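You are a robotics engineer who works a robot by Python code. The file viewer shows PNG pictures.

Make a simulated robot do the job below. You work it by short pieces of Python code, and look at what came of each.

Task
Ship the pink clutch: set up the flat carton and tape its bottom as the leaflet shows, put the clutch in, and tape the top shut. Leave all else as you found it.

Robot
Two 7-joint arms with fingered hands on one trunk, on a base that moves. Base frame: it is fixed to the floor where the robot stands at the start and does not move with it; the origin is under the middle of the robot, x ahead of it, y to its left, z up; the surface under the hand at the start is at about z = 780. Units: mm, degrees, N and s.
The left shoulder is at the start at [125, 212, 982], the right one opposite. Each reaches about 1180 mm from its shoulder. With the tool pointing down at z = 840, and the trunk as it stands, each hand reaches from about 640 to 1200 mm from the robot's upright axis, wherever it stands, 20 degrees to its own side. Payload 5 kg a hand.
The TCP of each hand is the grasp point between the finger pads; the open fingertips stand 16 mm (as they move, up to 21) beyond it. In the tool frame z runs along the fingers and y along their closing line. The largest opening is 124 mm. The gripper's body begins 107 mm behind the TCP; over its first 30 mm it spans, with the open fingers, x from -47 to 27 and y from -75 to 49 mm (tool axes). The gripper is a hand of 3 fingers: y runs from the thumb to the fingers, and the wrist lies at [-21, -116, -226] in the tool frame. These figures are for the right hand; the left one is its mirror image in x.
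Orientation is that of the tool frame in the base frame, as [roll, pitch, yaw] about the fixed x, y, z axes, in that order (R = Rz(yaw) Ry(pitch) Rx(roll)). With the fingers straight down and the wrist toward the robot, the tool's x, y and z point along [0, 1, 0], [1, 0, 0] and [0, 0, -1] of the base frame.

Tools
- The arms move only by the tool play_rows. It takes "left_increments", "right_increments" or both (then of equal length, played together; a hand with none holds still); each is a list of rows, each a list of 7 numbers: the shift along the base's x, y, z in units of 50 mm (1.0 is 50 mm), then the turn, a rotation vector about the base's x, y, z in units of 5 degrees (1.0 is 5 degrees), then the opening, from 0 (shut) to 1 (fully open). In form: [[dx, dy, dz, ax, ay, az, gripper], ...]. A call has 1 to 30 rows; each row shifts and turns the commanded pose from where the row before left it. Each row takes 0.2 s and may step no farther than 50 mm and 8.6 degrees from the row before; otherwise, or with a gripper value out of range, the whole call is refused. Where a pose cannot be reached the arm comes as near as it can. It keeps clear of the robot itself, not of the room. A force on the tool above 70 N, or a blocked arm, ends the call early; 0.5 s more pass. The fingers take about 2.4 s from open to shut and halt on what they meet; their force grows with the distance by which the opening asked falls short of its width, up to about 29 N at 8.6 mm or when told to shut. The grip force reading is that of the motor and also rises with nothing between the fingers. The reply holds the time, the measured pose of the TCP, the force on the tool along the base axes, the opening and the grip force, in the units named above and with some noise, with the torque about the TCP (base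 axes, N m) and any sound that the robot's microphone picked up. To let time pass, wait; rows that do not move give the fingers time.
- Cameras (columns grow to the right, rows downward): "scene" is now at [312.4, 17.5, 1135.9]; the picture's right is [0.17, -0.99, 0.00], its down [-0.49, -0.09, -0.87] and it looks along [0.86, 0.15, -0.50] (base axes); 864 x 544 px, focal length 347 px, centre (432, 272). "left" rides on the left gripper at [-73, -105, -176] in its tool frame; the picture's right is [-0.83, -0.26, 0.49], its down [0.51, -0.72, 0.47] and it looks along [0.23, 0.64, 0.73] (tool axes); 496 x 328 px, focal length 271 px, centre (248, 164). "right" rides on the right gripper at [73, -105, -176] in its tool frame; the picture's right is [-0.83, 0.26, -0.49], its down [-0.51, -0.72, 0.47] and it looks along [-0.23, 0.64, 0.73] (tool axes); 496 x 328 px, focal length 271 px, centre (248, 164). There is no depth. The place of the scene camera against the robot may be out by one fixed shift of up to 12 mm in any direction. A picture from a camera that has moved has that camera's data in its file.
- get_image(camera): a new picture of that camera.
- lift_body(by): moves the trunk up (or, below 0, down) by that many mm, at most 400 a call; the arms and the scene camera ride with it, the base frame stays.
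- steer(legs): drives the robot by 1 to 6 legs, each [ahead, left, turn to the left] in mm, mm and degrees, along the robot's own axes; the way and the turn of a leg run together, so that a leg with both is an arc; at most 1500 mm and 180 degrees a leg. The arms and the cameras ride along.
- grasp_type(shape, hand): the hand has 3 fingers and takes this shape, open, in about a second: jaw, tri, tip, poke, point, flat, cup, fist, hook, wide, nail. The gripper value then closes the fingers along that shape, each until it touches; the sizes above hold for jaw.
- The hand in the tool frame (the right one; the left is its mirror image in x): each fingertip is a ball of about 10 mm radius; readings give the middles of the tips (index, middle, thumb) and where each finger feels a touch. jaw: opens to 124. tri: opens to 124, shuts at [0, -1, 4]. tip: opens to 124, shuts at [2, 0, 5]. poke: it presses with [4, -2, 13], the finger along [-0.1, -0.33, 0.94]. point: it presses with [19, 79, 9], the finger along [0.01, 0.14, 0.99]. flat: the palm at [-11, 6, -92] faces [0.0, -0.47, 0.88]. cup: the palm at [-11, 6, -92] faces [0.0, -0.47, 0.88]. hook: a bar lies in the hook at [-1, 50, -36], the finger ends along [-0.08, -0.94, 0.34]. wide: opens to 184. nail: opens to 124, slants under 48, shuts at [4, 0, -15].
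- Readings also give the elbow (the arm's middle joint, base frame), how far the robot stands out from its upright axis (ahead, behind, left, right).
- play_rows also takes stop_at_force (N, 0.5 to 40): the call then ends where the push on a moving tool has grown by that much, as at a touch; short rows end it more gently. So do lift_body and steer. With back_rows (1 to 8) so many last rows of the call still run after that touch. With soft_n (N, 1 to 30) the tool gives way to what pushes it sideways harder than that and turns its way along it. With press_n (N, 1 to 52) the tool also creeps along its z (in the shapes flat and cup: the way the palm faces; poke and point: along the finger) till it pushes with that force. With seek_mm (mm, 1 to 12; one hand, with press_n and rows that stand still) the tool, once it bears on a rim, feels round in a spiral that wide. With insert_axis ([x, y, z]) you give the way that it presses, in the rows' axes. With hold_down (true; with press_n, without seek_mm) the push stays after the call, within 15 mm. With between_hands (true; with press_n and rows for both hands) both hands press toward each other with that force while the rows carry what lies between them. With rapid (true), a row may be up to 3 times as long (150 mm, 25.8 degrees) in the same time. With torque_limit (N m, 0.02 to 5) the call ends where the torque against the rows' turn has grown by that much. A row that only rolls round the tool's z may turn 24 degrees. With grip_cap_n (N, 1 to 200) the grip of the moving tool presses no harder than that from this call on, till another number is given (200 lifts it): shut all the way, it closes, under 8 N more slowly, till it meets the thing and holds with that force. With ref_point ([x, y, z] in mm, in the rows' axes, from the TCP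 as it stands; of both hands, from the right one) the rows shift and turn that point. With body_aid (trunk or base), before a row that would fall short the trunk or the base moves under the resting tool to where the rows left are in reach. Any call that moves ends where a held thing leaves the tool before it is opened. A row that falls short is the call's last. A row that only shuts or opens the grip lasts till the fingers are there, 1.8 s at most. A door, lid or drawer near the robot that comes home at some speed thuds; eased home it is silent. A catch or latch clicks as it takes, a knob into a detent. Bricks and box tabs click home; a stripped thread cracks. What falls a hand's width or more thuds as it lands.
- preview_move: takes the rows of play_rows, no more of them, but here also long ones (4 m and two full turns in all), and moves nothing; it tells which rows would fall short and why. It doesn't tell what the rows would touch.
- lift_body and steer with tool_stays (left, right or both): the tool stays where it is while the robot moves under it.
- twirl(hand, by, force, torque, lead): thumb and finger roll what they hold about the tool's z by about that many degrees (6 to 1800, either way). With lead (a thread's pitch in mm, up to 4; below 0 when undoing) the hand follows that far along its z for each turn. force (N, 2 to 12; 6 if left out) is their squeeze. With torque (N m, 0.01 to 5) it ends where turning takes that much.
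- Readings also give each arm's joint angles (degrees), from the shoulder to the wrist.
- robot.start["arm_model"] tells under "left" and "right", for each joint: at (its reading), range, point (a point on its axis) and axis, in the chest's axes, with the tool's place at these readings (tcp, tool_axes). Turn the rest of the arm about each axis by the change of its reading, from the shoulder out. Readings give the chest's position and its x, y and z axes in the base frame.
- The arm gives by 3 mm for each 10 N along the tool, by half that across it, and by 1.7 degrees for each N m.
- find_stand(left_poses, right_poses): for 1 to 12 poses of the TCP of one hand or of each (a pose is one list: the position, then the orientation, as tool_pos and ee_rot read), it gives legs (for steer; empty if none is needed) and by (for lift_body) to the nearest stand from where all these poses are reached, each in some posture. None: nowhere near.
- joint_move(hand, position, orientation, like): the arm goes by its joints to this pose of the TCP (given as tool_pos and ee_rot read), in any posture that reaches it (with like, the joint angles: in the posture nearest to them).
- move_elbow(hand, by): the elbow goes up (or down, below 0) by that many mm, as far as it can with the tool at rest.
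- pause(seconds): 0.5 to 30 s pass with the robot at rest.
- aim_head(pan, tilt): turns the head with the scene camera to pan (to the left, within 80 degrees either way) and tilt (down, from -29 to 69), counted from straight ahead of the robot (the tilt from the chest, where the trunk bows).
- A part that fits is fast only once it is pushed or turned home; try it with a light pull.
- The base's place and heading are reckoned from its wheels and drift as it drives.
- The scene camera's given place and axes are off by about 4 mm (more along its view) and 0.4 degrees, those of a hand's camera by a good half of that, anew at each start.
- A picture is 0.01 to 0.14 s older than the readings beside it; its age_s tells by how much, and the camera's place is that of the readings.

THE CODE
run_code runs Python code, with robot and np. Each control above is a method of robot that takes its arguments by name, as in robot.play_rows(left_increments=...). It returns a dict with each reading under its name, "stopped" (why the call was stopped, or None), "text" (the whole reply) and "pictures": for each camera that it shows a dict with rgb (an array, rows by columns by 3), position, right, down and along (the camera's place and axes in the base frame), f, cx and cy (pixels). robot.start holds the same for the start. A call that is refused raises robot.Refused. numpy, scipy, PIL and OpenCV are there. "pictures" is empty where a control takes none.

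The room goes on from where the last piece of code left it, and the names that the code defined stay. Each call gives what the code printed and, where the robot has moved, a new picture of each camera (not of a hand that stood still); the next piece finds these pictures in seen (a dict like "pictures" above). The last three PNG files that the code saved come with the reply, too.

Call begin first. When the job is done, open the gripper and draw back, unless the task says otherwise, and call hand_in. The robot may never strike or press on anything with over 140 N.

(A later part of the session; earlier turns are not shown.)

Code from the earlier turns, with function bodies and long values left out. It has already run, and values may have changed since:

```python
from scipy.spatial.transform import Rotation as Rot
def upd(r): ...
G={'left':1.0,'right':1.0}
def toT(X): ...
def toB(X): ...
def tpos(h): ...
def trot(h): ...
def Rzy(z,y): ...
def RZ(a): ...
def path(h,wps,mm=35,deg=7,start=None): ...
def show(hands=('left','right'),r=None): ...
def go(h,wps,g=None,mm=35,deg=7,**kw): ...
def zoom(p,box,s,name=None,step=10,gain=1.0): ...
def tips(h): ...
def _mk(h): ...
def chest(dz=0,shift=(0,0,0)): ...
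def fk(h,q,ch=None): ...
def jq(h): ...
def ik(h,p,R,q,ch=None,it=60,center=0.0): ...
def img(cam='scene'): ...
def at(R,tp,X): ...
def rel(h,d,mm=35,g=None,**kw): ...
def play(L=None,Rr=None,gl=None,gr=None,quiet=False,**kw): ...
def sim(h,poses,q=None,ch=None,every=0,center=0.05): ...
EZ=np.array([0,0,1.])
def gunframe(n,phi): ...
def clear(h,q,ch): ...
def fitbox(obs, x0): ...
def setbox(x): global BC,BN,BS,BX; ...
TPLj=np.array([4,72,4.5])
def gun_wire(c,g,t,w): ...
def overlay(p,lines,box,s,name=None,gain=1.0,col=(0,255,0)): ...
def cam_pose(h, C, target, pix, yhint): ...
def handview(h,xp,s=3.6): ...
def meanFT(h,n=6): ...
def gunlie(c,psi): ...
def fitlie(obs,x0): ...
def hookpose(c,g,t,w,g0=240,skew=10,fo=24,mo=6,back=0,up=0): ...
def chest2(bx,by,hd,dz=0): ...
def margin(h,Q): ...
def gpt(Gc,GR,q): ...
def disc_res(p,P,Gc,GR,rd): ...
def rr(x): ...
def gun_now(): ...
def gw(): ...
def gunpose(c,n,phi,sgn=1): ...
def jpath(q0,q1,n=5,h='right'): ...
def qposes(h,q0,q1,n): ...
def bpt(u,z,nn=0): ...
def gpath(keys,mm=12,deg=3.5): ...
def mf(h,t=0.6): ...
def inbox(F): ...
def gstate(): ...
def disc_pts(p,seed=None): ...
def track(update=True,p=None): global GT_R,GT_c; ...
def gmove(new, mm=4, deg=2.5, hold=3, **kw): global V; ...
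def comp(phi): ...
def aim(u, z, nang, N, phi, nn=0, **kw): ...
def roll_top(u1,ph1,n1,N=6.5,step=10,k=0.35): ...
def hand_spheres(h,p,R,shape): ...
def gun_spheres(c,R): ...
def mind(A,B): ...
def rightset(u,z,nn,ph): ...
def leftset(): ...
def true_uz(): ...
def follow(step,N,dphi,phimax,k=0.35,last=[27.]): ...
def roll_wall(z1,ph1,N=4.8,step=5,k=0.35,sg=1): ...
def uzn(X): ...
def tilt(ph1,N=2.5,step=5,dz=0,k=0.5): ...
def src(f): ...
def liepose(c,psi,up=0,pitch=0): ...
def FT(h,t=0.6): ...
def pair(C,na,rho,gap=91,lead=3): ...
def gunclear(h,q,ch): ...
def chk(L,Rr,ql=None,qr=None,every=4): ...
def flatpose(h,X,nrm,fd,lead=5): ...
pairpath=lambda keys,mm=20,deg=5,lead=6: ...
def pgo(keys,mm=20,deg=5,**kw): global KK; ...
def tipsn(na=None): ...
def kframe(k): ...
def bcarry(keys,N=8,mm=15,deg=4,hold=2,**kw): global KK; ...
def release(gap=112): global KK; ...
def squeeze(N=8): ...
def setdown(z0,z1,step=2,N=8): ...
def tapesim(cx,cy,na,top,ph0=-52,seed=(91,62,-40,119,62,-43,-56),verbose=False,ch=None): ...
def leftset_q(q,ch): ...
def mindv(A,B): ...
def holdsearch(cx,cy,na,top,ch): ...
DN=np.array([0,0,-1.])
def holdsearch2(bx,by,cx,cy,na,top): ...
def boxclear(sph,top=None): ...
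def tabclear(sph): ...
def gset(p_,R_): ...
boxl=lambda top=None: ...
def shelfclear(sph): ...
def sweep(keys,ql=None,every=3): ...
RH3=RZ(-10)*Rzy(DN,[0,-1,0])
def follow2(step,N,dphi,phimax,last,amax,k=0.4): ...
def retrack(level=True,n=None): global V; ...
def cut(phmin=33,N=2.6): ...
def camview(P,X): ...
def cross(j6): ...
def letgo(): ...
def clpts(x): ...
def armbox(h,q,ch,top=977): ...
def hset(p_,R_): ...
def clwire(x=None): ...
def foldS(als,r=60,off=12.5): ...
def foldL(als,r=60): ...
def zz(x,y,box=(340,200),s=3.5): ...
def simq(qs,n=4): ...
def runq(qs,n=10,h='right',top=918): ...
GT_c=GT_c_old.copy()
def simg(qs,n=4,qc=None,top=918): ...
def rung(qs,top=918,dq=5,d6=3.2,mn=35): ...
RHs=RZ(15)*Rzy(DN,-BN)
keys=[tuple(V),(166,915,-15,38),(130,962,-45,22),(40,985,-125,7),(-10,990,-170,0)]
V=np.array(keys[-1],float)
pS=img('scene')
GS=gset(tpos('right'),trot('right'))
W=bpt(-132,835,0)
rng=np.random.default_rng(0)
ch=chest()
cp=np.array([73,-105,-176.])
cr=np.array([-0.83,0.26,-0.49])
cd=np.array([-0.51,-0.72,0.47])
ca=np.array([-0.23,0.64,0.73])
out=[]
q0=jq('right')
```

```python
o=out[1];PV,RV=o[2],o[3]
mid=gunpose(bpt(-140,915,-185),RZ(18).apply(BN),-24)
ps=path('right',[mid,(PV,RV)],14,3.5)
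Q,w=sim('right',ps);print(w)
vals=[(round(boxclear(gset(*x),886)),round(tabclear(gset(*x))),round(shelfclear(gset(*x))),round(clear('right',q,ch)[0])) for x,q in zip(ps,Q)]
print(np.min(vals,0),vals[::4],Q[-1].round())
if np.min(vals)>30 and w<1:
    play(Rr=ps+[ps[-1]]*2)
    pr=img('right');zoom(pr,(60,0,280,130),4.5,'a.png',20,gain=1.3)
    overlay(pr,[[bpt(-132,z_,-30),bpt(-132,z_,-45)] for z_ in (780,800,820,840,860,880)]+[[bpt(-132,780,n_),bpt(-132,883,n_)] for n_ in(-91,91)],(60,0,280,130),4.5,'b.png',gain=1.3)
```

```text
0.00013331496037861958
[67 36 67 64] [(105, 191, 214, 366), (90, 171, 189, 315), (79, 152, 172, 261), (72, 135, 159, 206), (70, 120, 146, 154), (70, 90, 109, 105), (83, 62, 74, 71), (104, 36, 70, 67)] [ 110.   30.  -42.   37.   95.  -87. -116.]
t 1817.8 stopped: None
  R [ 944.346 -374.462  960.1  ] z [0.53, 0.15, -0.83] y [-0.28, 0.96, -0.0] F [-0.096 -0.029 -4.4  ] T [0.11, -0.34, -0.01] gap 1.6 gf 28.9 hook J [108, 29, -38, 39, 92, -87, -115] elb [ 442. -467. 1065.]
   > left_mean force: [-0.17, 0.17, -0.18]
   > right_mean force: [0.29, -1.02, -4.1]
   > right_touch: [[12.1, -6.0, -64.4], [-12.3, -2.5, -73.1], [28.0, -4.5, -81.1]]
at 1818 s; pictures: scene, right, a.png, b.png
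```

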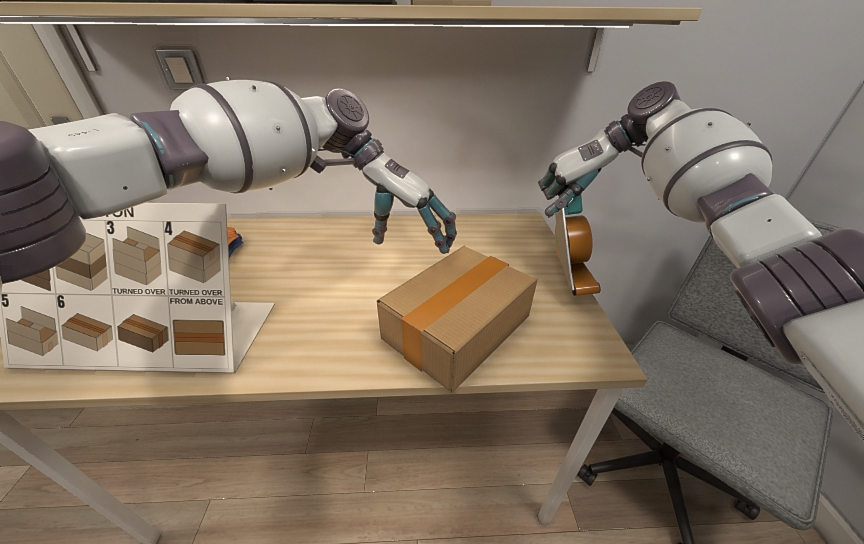

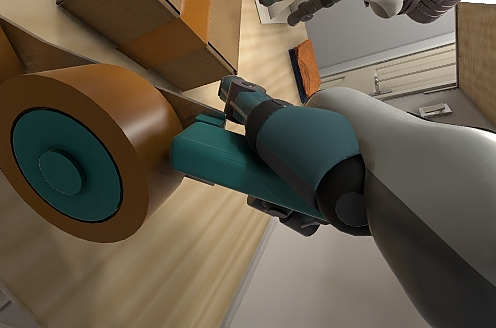

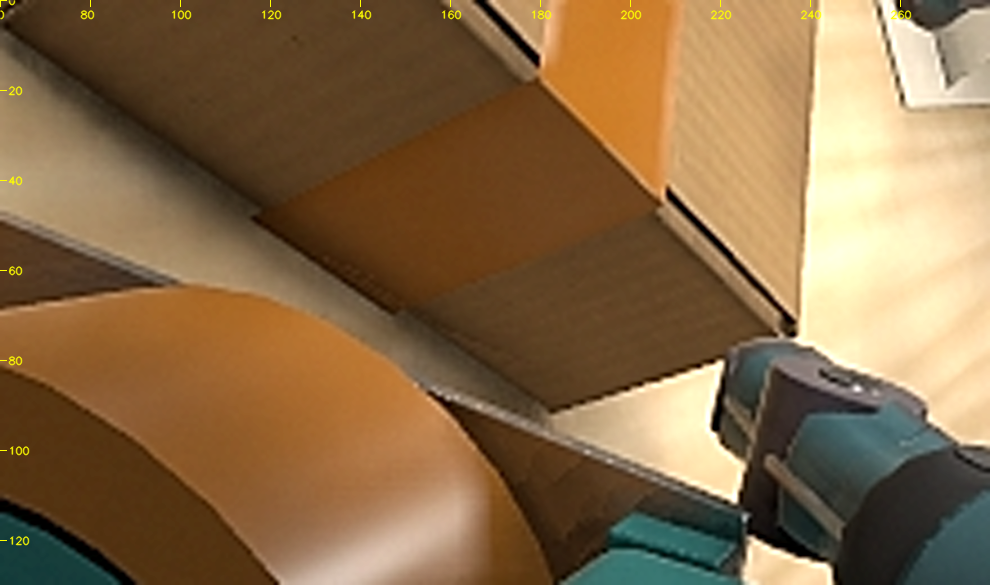

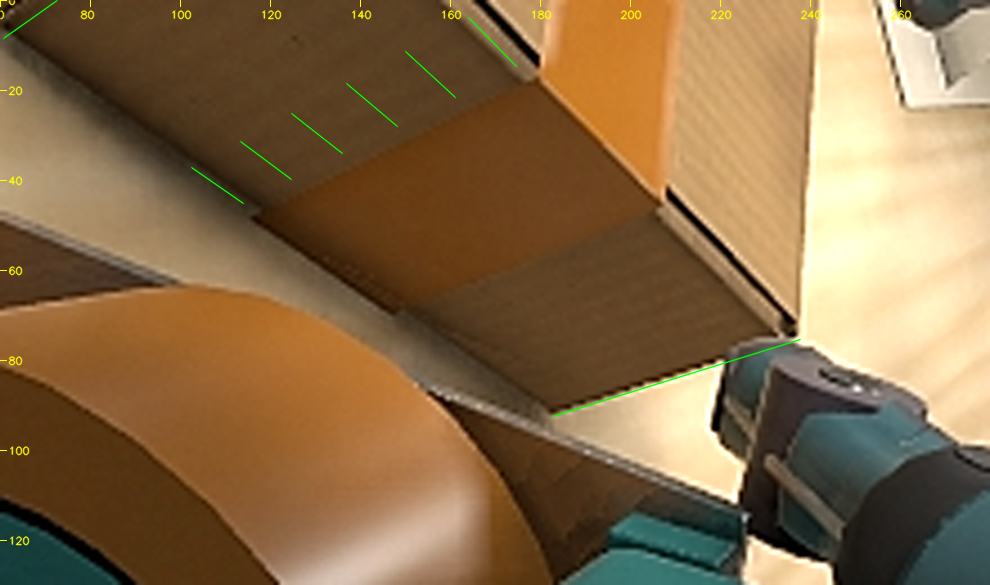

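```python
zoom(pr,(150,0,250,80),10,'a.png',20,gain=1.1)
pS=img('scene');zoom(pS,(455,240,545,300),11,'b.png',20)
ch=chest();GS=gset(tpos('right'),trot('right'))
for yaw in (0,15,30):
  for tl in (0,10):
    Rp=Rot.from_rotvec(RZ(yaw).apply([1,-0.18,0])/1.016*np.radians(-tl))*RZ(yaw)*RH3
    t_=at(Rp,TPLj,bpt(-120,895,0));q,e1,e2,pts=ik('left',*t_,jq('left'),it=40)
    print(yaw,tl,Rp.as_matrix()[:,2].round(2),q.round(),round(e1),clear('left',q,ch),round(mindv(leftset_q(q,ch),GS)),[uzn(t_[0]+Rp.apply(v)).round() for v in ((-9,71,4),(16,72,5),(0,-72,2))])
```

```text
0 0 [ 0. -0. -1.] [ 127.   14. -102.   59.  133.  -64.  -65.] 0 (np.float64(112.81557639612203), 'shelf') 122 [array([-109.,  896.,   -7.]), array([-130.,  894.,    7.]), array([-34., 898., 115.])]
0 10 [-0.03 -0.17 -0.98] [123.  17. -98.  59. 138. -62. -72.] 0 (np.float64(86.2813273871405), 'leaf') 130 [array([-109.,  895.,   -7.]), array([-130.,  895.,    7.]), array([-35., 872., 114.])]
15 0 [ 0.  0. -1.] [ 132.   19. -108.   72.  129.  -49.  -46.] 0 (np.float64(131.32731455170892), 'leaf') 126 [array([-111.,  896.,   -9.]), array([-128.,  894.,    9.]), array([ -7., 898.,  89.])]
15 10 [ 0.01 -0.17 -0.98] [ 126.   23. -103.   74.  133.  -44.  -53.] 0 (np.float64(82.89083339483182), 'leaf') 135 [array([-111.,  895.,   -9.]), array([-128.,  895.,    9.]), array([ -8., 872.,  88.])]
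30 0 [ 0.  0. -1.] [ 138.   19. -117.   82.  122.  -36.  -22.] 0 (np.float64(147.6477037554047), 'leaf') 130 [array([-114.,  896.,  -11.]), array([-125.,  894.,   11.]), array([ 12., 898.,  57.])]
30 10 [ 0.06 -0.16 -0.98] [ 135.   24. -115.   86.  124.  -26.  -28.] 0 (np.float64(104.20895859942078), 'leaf') 139 [array([-114.,  895.,  -11.]), array([-125.,  895.,   11.]), array([ 11., 872.,  56.])]
at 1818 s; pictures: a.png, b.png
```

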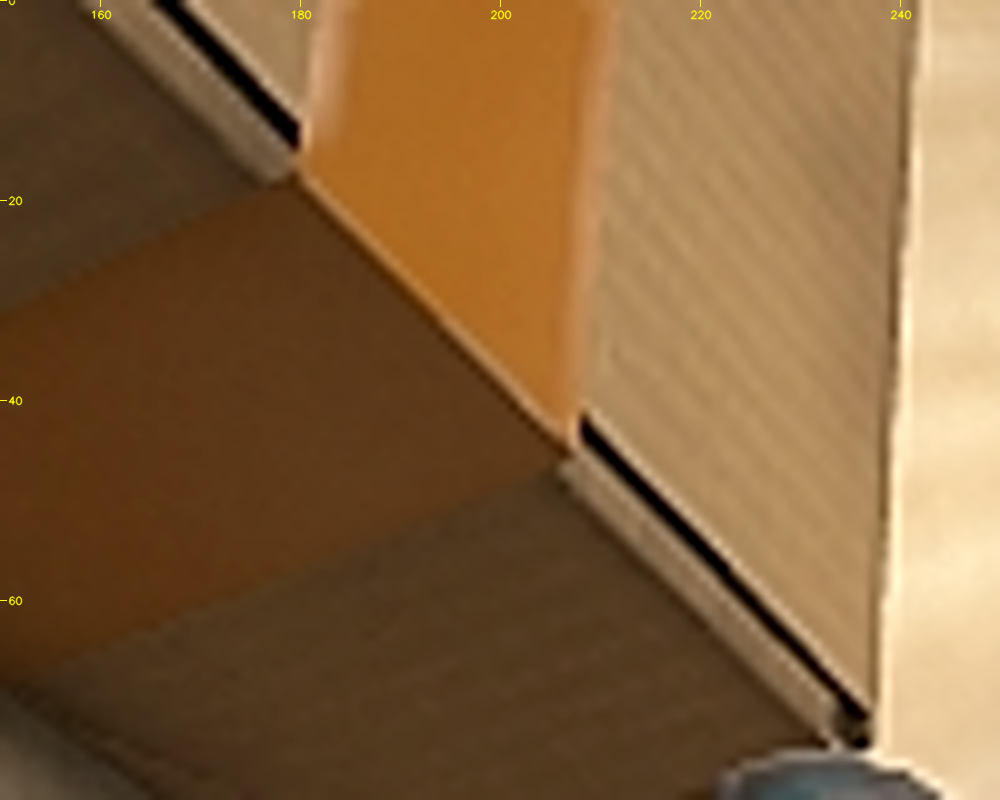

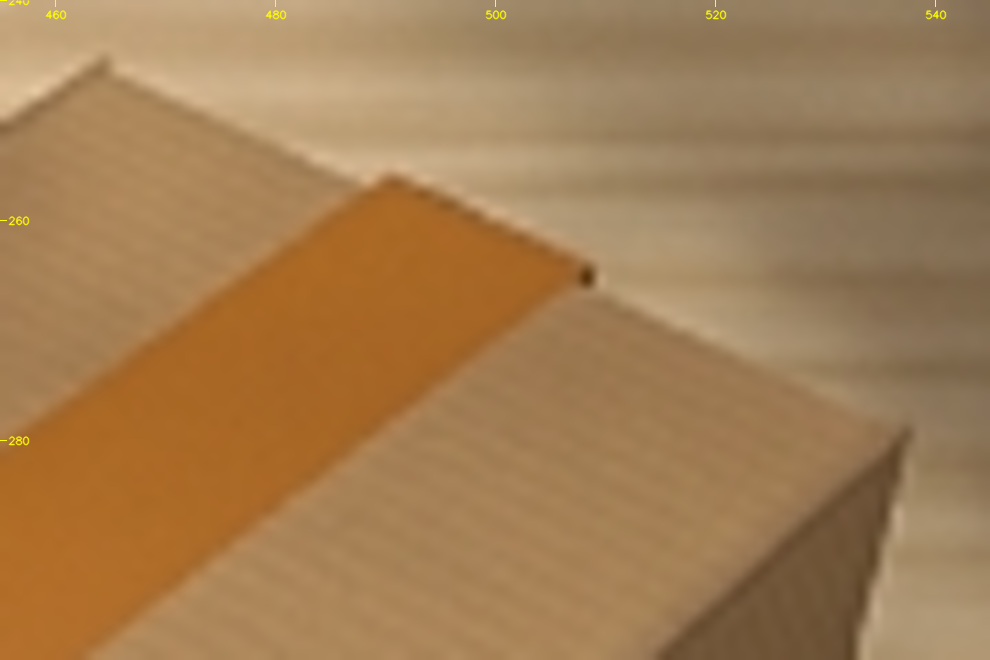

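```python
Rp=Rot.from_rotvec(RZ(22).apply([1,-0.18,0])/1.016*np.radians(4))*RZ(22)*RH3
print([uzn(at(Rp,TPLj,bpt(-116,895,0))[0]+Rp.apply(v)).round() for v in ((-9,71,4),(16,72,5),(0,-72,2))])
ps=path('left',[at(Rp,TPLj,bpt(-116,925,0)),at(Rp,TPLj,bpt(-116,903,0))],14,4)
Q,w=sim('left',ps,center=0);print(w,min(clear('left',q,ch)[0] for q in Q),min(mindv(leftset_q(q,ch),GS) for q in Q))
play(L=ps,quiet=True)
for u_,n_ in ((-117,0),(-106,0),(-119,-4),(-96,0)):
    go('left',[at(Rp,TPLj,bpt(u_,902,n_))],mm=5,quiet=True)
    rel('left',[0,0,-10],mm=2,stop_at_force=4,quiet=True)
    r=upd(robot.play_rows(left_increments=[[0,0,0,0,0,0,1]]*7,press_n=9))
    print([uzn(t).round(1) for t in tips('left')[:2]],inbox(toT(r['left_force'])).round(1),r.get('left_touch'),[l for l in r['text'].split('\n') if 'heard' in l])
    rel('left',[0,0,10],mm=4,quiet=True)
rel('left',[0,0,50],mm=12,quiet=True)
pr=img('right');zoom(pr,(150,0,250,80),10,'a.png',20,gain=1.1)
pS=img('scene');zoom(pS,(350,230,560,400),4.6,'b.png',20);None
```

```text
[array([-108.,  896.,  -10.]), array([-122.,  895.,   10.]), array([  7., 908.,  74.])]
0.08370059914808853 78.15572897535469 126.65483457974338
[array([-107.7,  896.6,  -11.5]), array([-122.1,  895.5,    8.6])] [2.5 0.3 9.5] [None, [13.9, 74.1, 16.6], None] []
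[array([-97. , 897. , -12.2]), array([-112.1,  897.3,    8. ])] [0.7 0.1 8. ] [None, [11.5, 75.0, 14.9], None] []
[array([-111.9,  893.6,  -14.6]), array([-127.6,  894.2,    5.6])] [ 1.1 -0.3  8.9] [[-8.8, 72.5, 12.2], [14.6, 70.8, 13.0], None] []
[array([-88.3, 895.6, -10.4]), array([-102.6,  894.6,   10.9])] [ 1.2 -0.4  8.2] [None, [12.4, 75.2, 15.9], None] []
at 1843 s; pictures: scene, left, a.png, b.png
```

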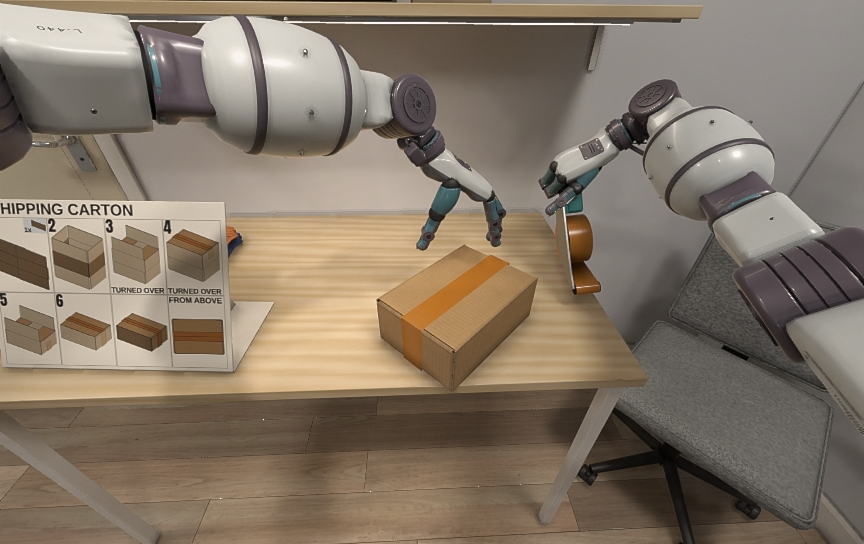

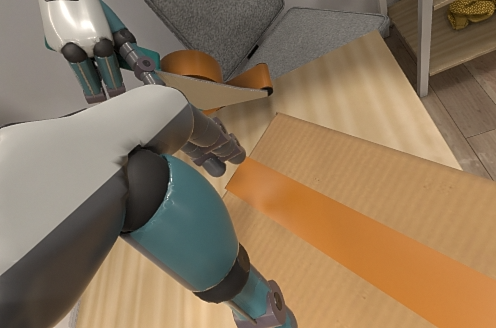

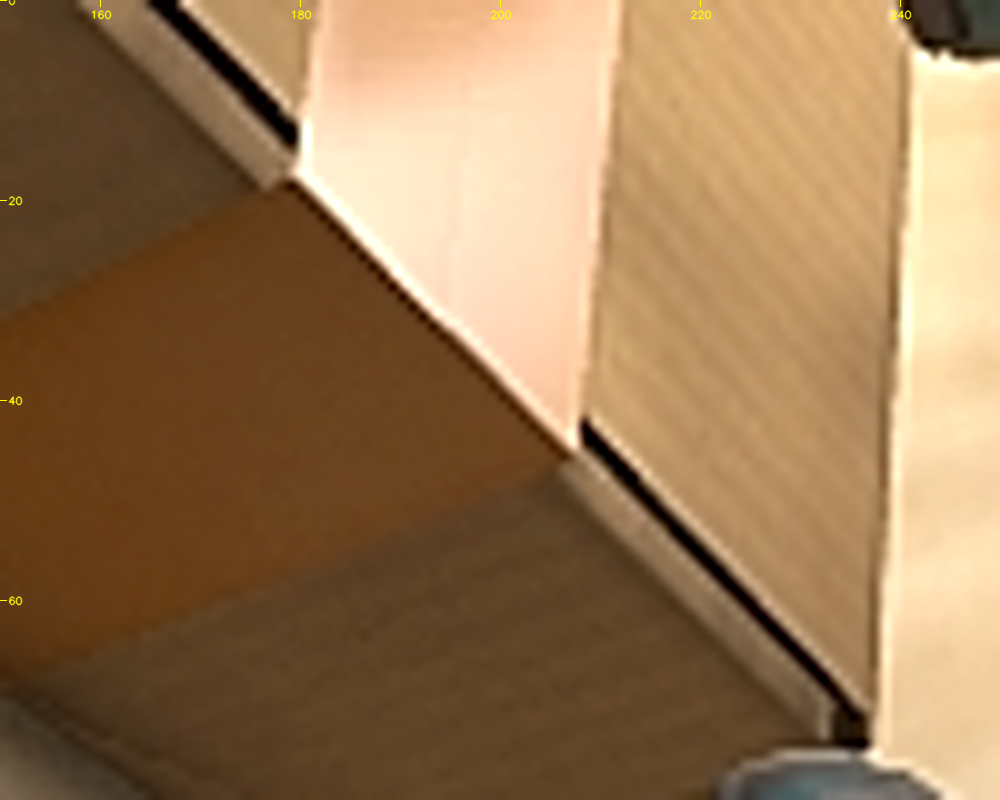

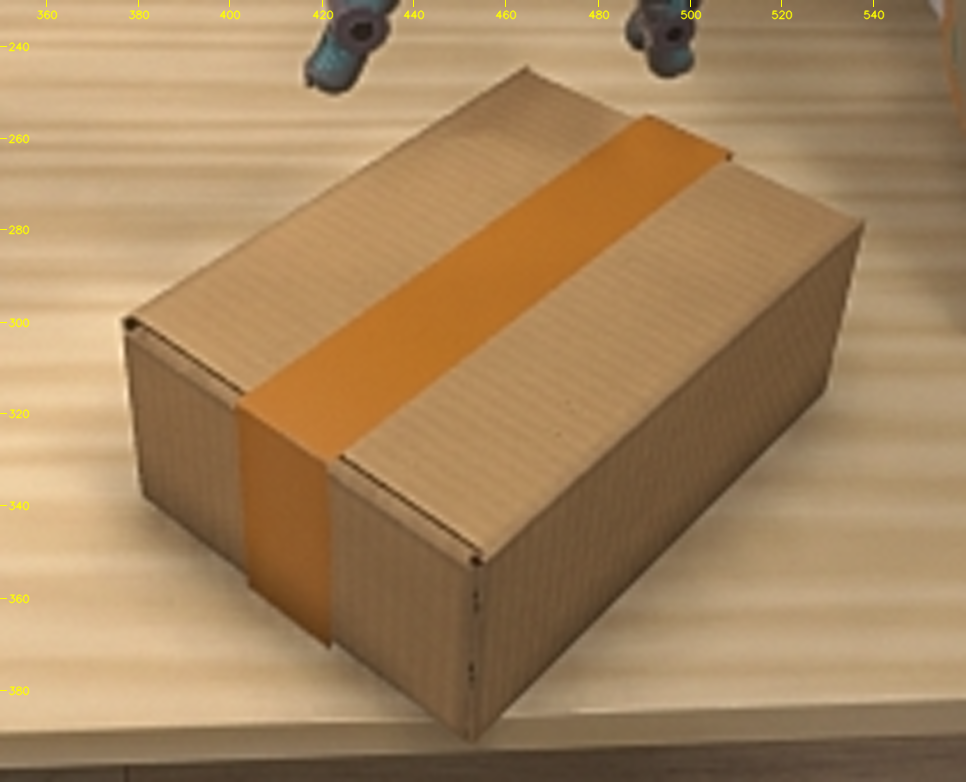

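```python
pl0=img('left');zoom(pl0,(196,90,496,328),3.3,'a.png',0)
ps=path('left',[(bpt(20,985,110),RZ(10)*RH3),(bpt(105,965,95),RZ(-5)*RH3)],14,4)
Q,w=sim('left',ps,center=0);print(w,min(clear('left',q,ch)[0] for q in Q))
play(L=ps)
pl=img('left');zoom(pl,(196,0,496,260),3.3,'b.png',0)
pr=img('right');zoom(pr,(150,0,250,80),10,'c.png',20,gain=1.1);None
```

```text
0.15317802955783152 69.32151233298387
t 1846.7 stopped: None
  L [696.597   9.375 964.6  ] z [-0.01, 0.0, -1.0] y [-0.26, -0.97, -0.0] F [ 0.199  0.375 -0.1  ] T [0.01, -0.05, 0.03] gap 122.2 gf 0.1 jaw J [133, 36, -102, 85, 132, -66, -65] elb [ 426.  422. 1224.]
   > right_touch: [[12.1, -8.0, -64.2], [-10.9, -3.9, -73.0], [28.0, -5.2, -81.8]]
at 1847 s; pictures: scene, left, a.png, b.png, c.png
```

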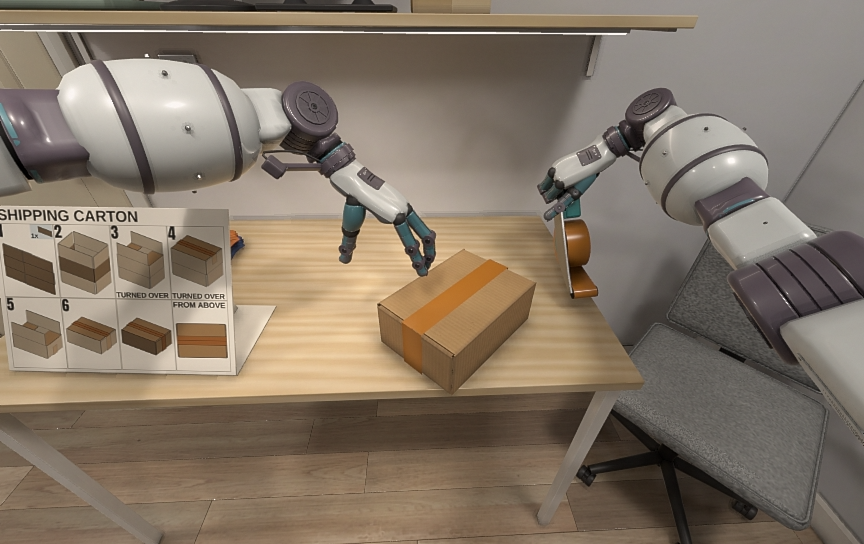

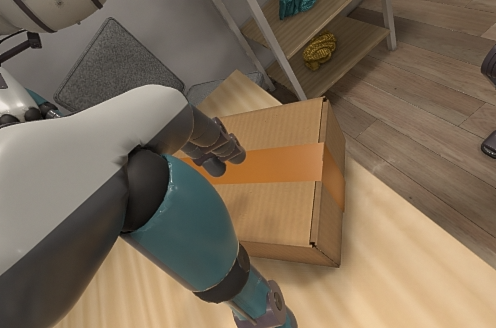

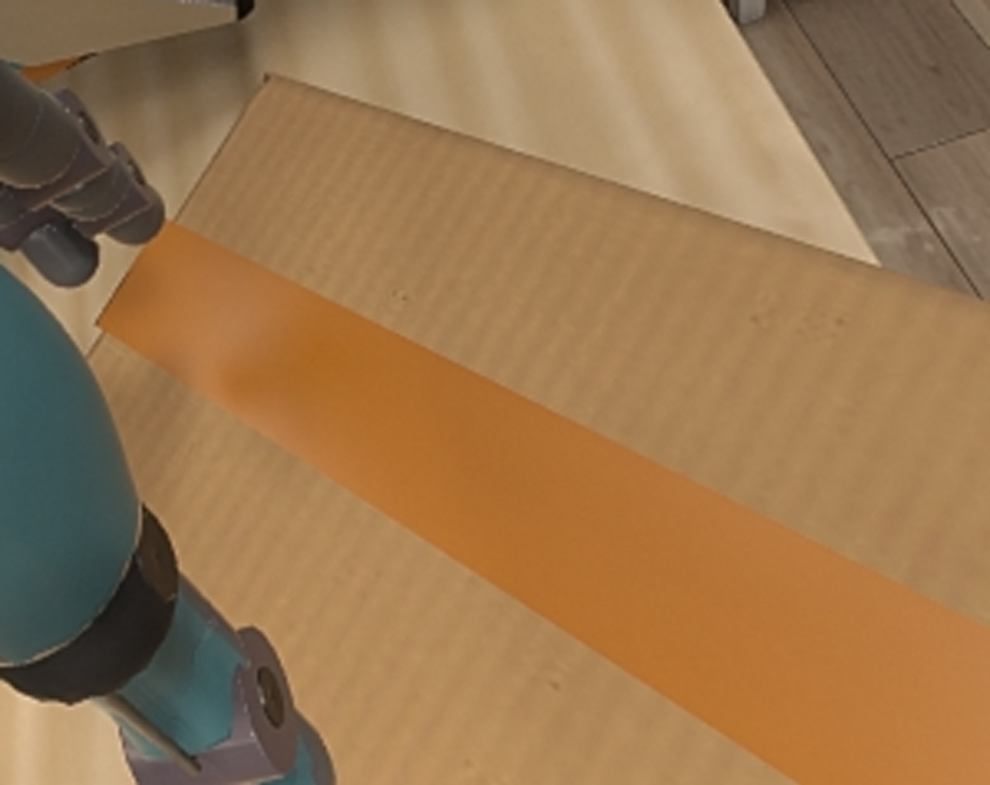

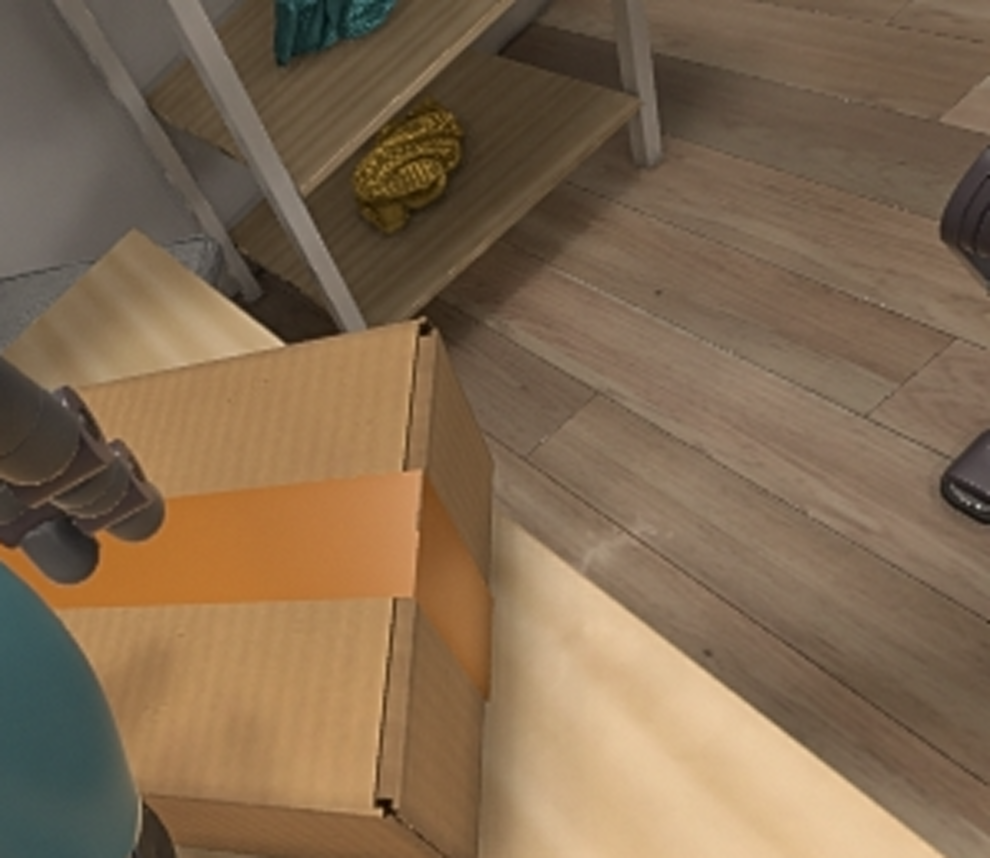

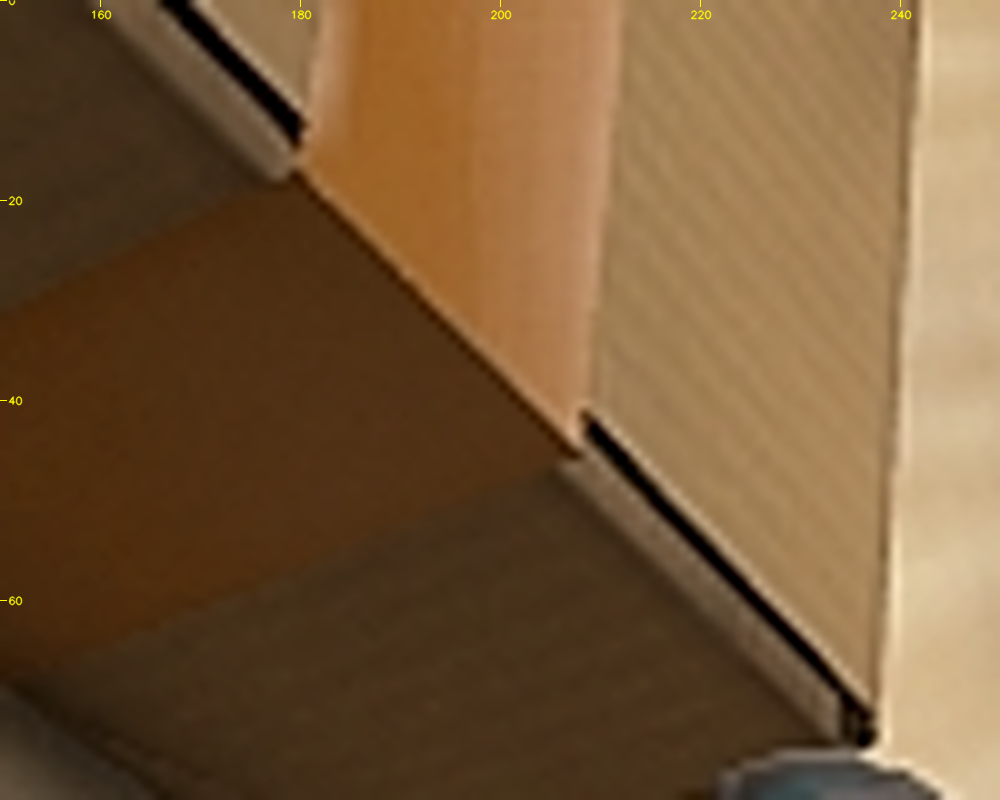

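```python
Rp2=Rot.from_rotvec(RZ(0).apply([1,-0.18,0])/1.016*np.radians(4))*RH3
print([uzn(at(Rp2,TPLj,bpt(114,895,0))[0]+Rp2.apply(v)).round() for v in ((-9,71,4),(16,72,5),(0,-72,2))])
ps=path('left',[at(Rp2,TPLj,bpt(114,930,0)),at(Rp2,TPLj,bpt(114,903,0))],10,4)
Q,w=sim('left',ps,center=0);print(w,min(clear('left',q,ch)[0] for q in Q))
play(L=ps+[ps[-1]],quiet=True)
rel('left',[0,0,-12],mm=2,stop_at_force=4,quiet=True)
r=upd(robot.play_rows(left_increments=[[0,0,0,0,0,0,1]]*7,press_n=8))
print([uzn(t).round(1) for t in tips('left')[:2]],inbox(toT(r['left_force'])).round(1),r.get('left_touch'))
rel('left',[0,0,35],mm=8,quiet=True)
ps=path('left',[(bpt(0,935,0),RHs),(bpt(0,908,0),RHs)],10,4)
Q,w=sim('left',ps,center=0);print(w,min(clear('left',q,ch)[0] for q in Q))
play(L=ps+[ps[-1]]*2,gl=0.65)
print([uzn(t).round(1) for t in tips('left')])
D=np.array([35,90,0.]);Q,w=sim('left',path('left',[(bpt(0,899,0)+D,RHs)],10,4),center=0);print(w,[round(clear('left',q,ch)[0]) for q in Q])
```

```text
[array([125., 896.,  -7.]), array([104., 895.,   7.]), array([200., 908., 115.])]
0.11904441232158493 80.6297931691476
[array([127.4, 895.3,  -6.8]), array([106.5, 896.1,   5.8])] [1.3 0.8 8.6] [None, [12.7, 75.5, 15.1], None]
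0.2458461721668472 107.31775415253597
t 1859.1 stopped: None
  L [ 703.258 -130.071  906.5  ] z [0.0, 0.0, -1.0] y [-0.51, -0.86, -0.01] F [ 0.308 -0.324  0.2  ] T [0.02, 0.01, 0.03] gap 79.9 gf 0.0 jaw J [128, 19, -100, 73, 132, -71, -75] elb [ 493.  289. 1179.]
   > left_mean force: [-0.21, 0.27, -0.21]
   > right_mean force: [-0.37, 0.07, -3.88]
   > right_touch: [[12.4, -6.7, -63.9], [-10.8, -4.0, -73.2], [28.2, -4.9, -82.0]]
[array([ -5.4, 901.3, -48.4]), array([-28.2, 901.2, -42.1]), array([ 12.6, 902.6,  51.6])]
0.07451152396313948 [123, 120, 117, 111, 104, 98, 91, 85, 79, 73]
at 1859 s; pictures: scene, left
```

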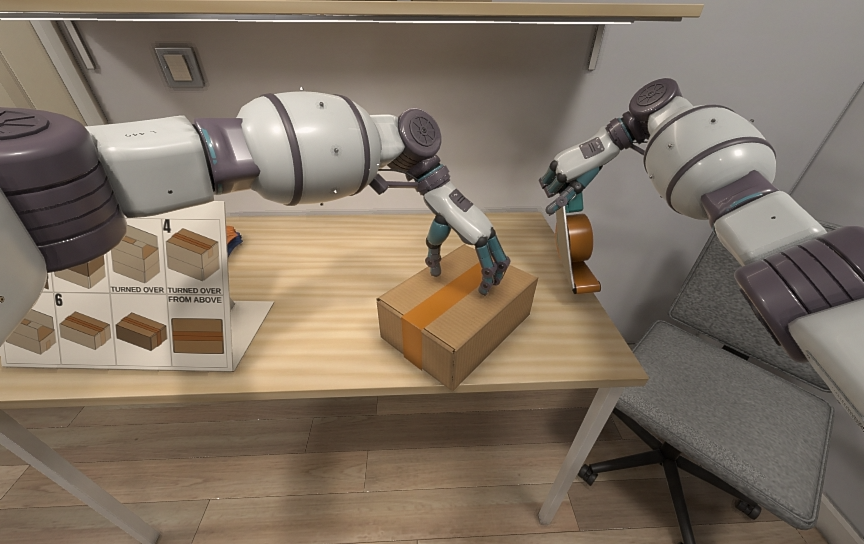

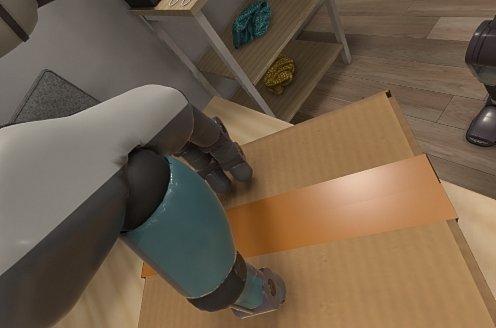

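```python
rel('left',[0,0,-10],mm=2,stop_at_force=4,quiet=True)
r=upd(robot.play_rows(left_increments=[[0,0,0,0,0,0,G['left']]]*6,press_n=10))
d=toB(D/np.linalg.norm(D))*2.5/50
r=upd(robot.play_rows(left_increments=[[d[0],d[1],0,0,0,0,G['left']]]*10+[[0,0,0,0,0,0,G['left']]]*2,press_n=10));show(['left'])
pS=img('scene');overlay(pS,boxl(885),(320,200,600,420),3.5,'a.png');None
```

```text
t 1865.5 stopped: None
  L [ 710.666 -107.101  899.   ] z [0.0, -0.0, -1.0] y [-0.5, -0.86, 0.0] F [ 0.009 -3.448 11.6  ] T [-0.07, 0.04, 0.01] gap 75.7 gf 0.3 jaw J [127, 21, -98, 72, 131, -72, -76] elb [ 489.  305. 1167.]
   > left_mean force: [-1.78, -3.54, 9.96]
   > left_touch: [[-13.2, 52.4, 15.3], [10.1, 49.2, 15.6], [-4.6, -53.2, 14.7]]
   > right_mean force: [0.01, -0.04, -4.05]
   > right_touch: [[11.8, -7.2, -63.8], [-10.6, -4.5, -73.3], [27.8, -4.9, -81.3]]
at 1865 s; pictures: scene, left, a.png
```

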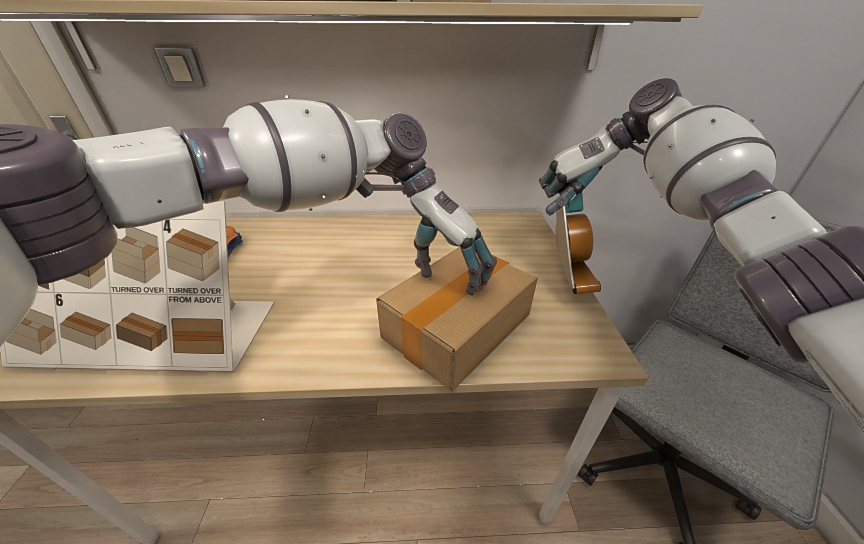

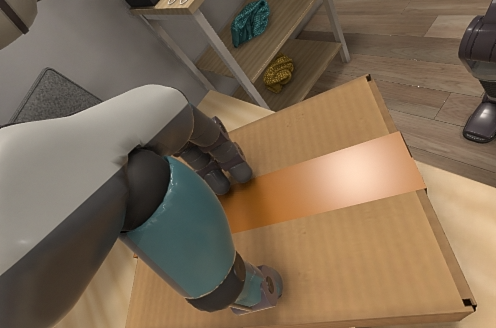

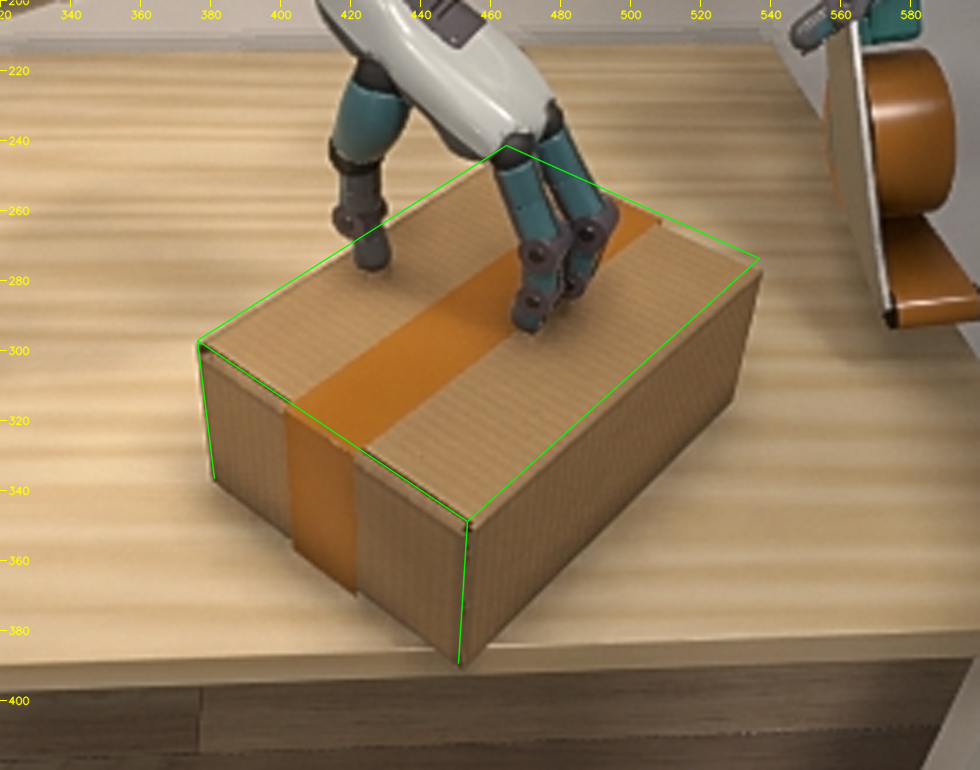

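```python
rel('left',[0,0,45],mm=8,quiet=True)
a=np.radians(20);Rk=Rzy(DN*np.cos(a)+BN*np.sin(a),-BN*np.cos(a)+DN*np.sin(a))
wl=[at(Rk,TPLj,bpt(0,935,-112)),at(Rk,TPLj,bpt(0,862,-114))]
ps=path('left',wl,10,4)
D=BN*100+BS*22
ps2=path('left',[at(Rk,TPLj,bpt(0,862,-114)+D)],10,4,start=ps[-1])
Q,w=sim('left',ps+ps2,center=0,every=5);print(w,min(clear('left',q,ch)[0] for q in Q),min(mindv(leftset_q(q,ch),GS) for q in Q))
print([uzn(wl[1][0]+Rk.apply(v)).round() for v in ((-9,71,4),(16,72,5),(0,-72,2))])
n1=len(path('left',wl[:1],10,4))
play(L=ps[:n1]+[ps[n1-1]]*2,gl=1.0,quiet=True)
go('left',wl[1:],mm=6,stop_at_force=3)
print([uzn(t).round(1) for t in tips('left')])
```

```text
0 [130.  20. -98.  73. 131. -75. -74.] err 0 0 elb [ 487.  297. 1194.] wr [ 779.  -36. 1172.]
5 [ 136.   14. -101.   78.  124.  -77.  -73.] err 0 0 elb [ 491.  253. 1237.] wr [ 727. -120. 1205.]
10 [ 136.   12. -103.   80.  121.  -76.  -72.] err 0 0 elb [ 493.  232. 1241.] wr [ 703. -154. 1188.]
15 [ 133.   12. -105.   80.  119.  -73.  -73.] err 0 0 elb [ 497.  230. 1218.] wr [ 702. -155. 1142.]
20 [ 133.   14. -105.   79.  119.  -75.  -77.] err 0 0 elb [ 494.  253. 1215.] wr [ 727. -116. 1142.]
25 [ 133.   17. -105.   76.  119.  -77.  -81.] err 0 0 elb [ 491.  274. 1211.] wr [ 753.  -77. 1142.]
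26 [ 133.   17. -105.   76.  119.  -77.  -82.] err 0 0 elb [ 490.  277. 1210.] wr [ 758.  -69. 1142.]
0.2608962596167924 98.13592541325616 209.05287601964483
[array([  13.,  863., -113.]), array([ -12.,  862., -114.]), array([  4., 914.,  20.])]
t 1872.8 stopped: None
  L [ 662.924 -163.002  889.9  ] z [0.24, 0.24, -0.94] y [-0.67, -0.66, -0.34] F [-0.104 -0.345  0.   ] T [0.02, -0.02, 0.03] gap 118.5 gf 0.0 jaw J [133, 12, -105, 80, 118, -74, -73] elb [ 497.  228. 1215.]
   > right_touch: [[11.7, -7.0, -63.8], [-10.9, -4.3, -73.3], [27.7, -4.5, -81.7]]
[array([  13.6,  862.3, -114. ]), array([  -9.7,  861.5, -114.7]), array([  4.3, 913.3,  19.1])]
at 1873 s; pictures: scene, left
```

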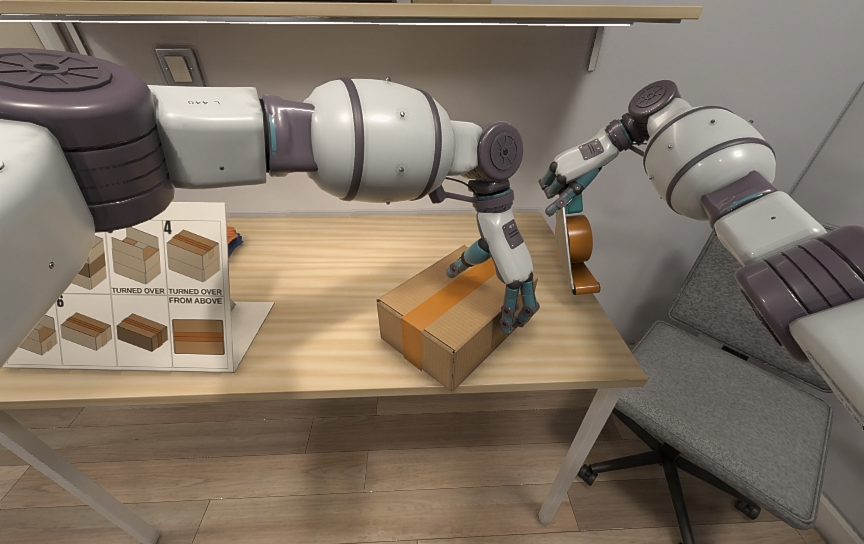

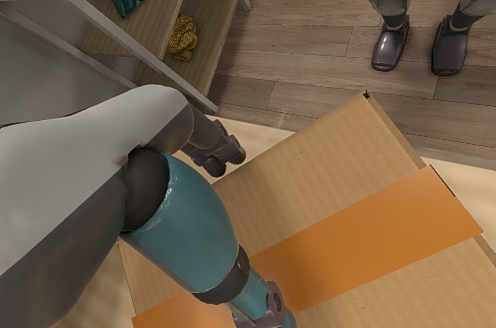

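```python
rel('left',BN*45+BS*7,mm=4,stop_at_force=10)
print(inbox(FT('left')[0]))
rel('left',BN*57+BS*13,mm=4,stop_at_force=10)
pS=img('scene');overlay(pS,boxl(885),(280,200,560,420),3.5,'a.png');None
```

```text
t 1876.0 stopped: None
  L [ 690.437 -125.416  888.7  ] z [0.24, 0.24, -0.94] y [-0.67, -0.66, -0.34] F [-0.914 -1.116  0.2  ] T [-0.01, 0.03, -0.01] gap 118.5 gf 0.0 jaw J [131, 14, -105, 78, 118, -75, -77] elb [ 492.  251. 1214.]
   > left_touch: [[-8.7, 55.3, -12.5], [17.0, 63.0, 8.2], -]
   > right_touch: [[12.3, -7.6, -64.1], [-11.0, -3.1, -72.9], [28.6, -4.8, -82.2]]
[ 0.417 -1.656 -0.38 ]
t 1880.2 stopped: None
  L [723.492 -76.201 889.2  ] z [0.24, 0.24, -0.94] y [-0.67, -0.66, -0.34] F [-0.826 -1.403  0.1  ] T [-0.04, 0.04, -0.06] gap 122.9 gf 0.0 jaw J [132, 17, -106, 75, 120, -77, -83] elb [ 490.  276. 1213.]
   > left_touch: [-, [17.3, 64.3, 6.9], -]
   > right_touch: [[12.2, -6.6, -63.5], [-10.7, -4.0, -73.2], [27.6, -4.6, -81.9]]
at 1880 s; pictures: scene, left, a.png
```

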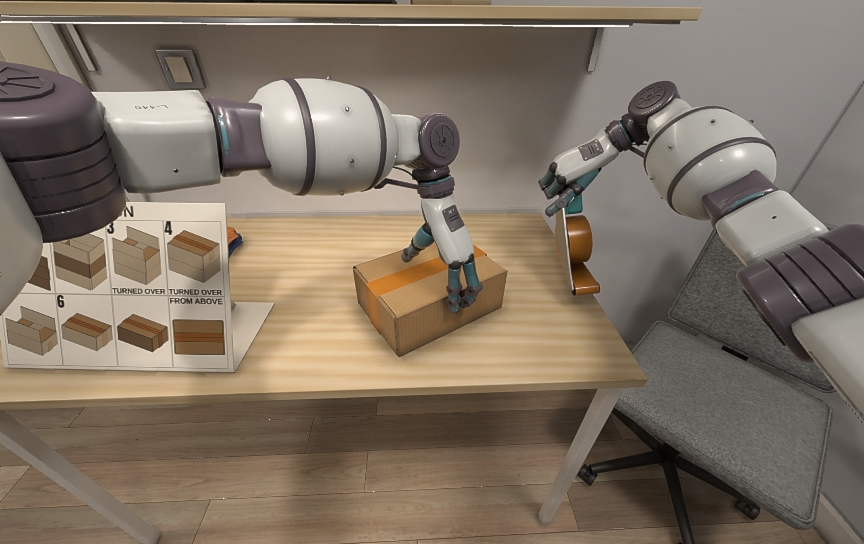

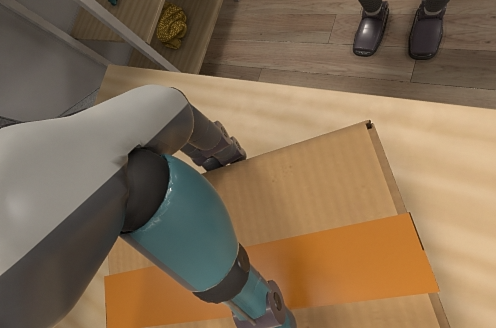

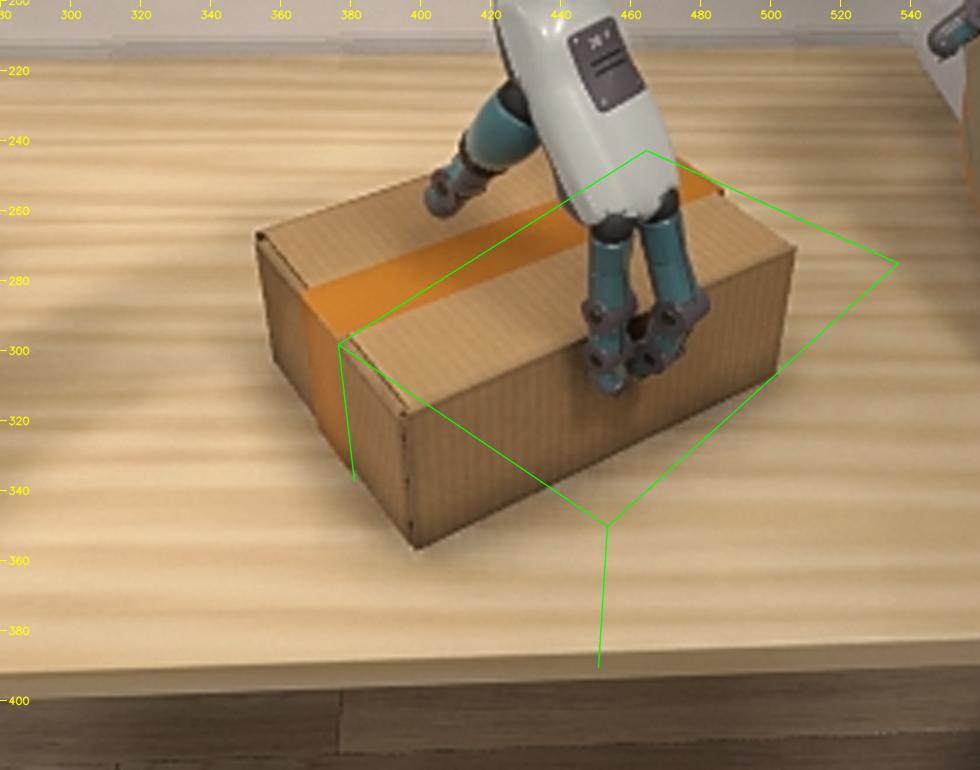

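```python
zb=lambda x,y:(280+x/3.5-1,200+y/3.5-2)
BNo=BN.copy()
x=fitbox([(pS,*zb(258,235),(131.5,91,883)),(pS,*zb(407,415),(131.5,-91,883)),(pS,*zb(416,548),(132,-91,780)),(pS,*zb(796,247),(-131.5,-91,883)),(pS,*zb(776,374),(-132,-91,780)),(pS,*zb(275,362),(132,91,780))],[750,-60,30])
setbox(x)
print([bpt(u,0,n_)[:2].round() for u,n_ in ((132,91),(132,-91),(-132,-91),(-132,91))])
go('left',[(tpos('left')-BNo*12,None),(tpos('left')-BNo*16+EZ*85,None)],mm=8,quiet=True)
ps=path('left',[(np.array([690,60,1010.]),RZ(0)*RH3)],16,4);Q,w=sim('left',ps,center=0);print(w,min(clear('left',q,chest())[0] for q in Q),Q[-1].round())
play(L=ps)
```

```text
box [772.103 -75.738  30.284] res [ 0.1 -0.  -0.7 -0.6 -0.3  0.8  0.2 -1.   0.  -0.2  1.   0.9]
[array([784.,  84.]), array([627.,  -8.]), array([ 760., -236.]), array([ 917., -144.])]
0.24206890121375998 92.44472175744664 [ 138.   42. -101.   88.  133.  -69.  -60.]
t 1886.0 stopped: None
  L [ 689.1    59.89 1012.7 ] z [-0.0, 0.01, -1.0] y [-0.17, -0.98, -0.01] F [-0.228 -0.279  0.7  ] T [0.01, -0.02, 0.02] gap 123.1 gf 0.0 jaw J [138, 42, -101, 88, 132, -69, -60] elb [ 398.  461. 1236.]
   > right_touch: [[11.8, -7.2, -63.7], [-11.5, -4.2, -73.6], [28.3, -4.5, -82.0]]
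at 1886 s; pictures: scene, left
```

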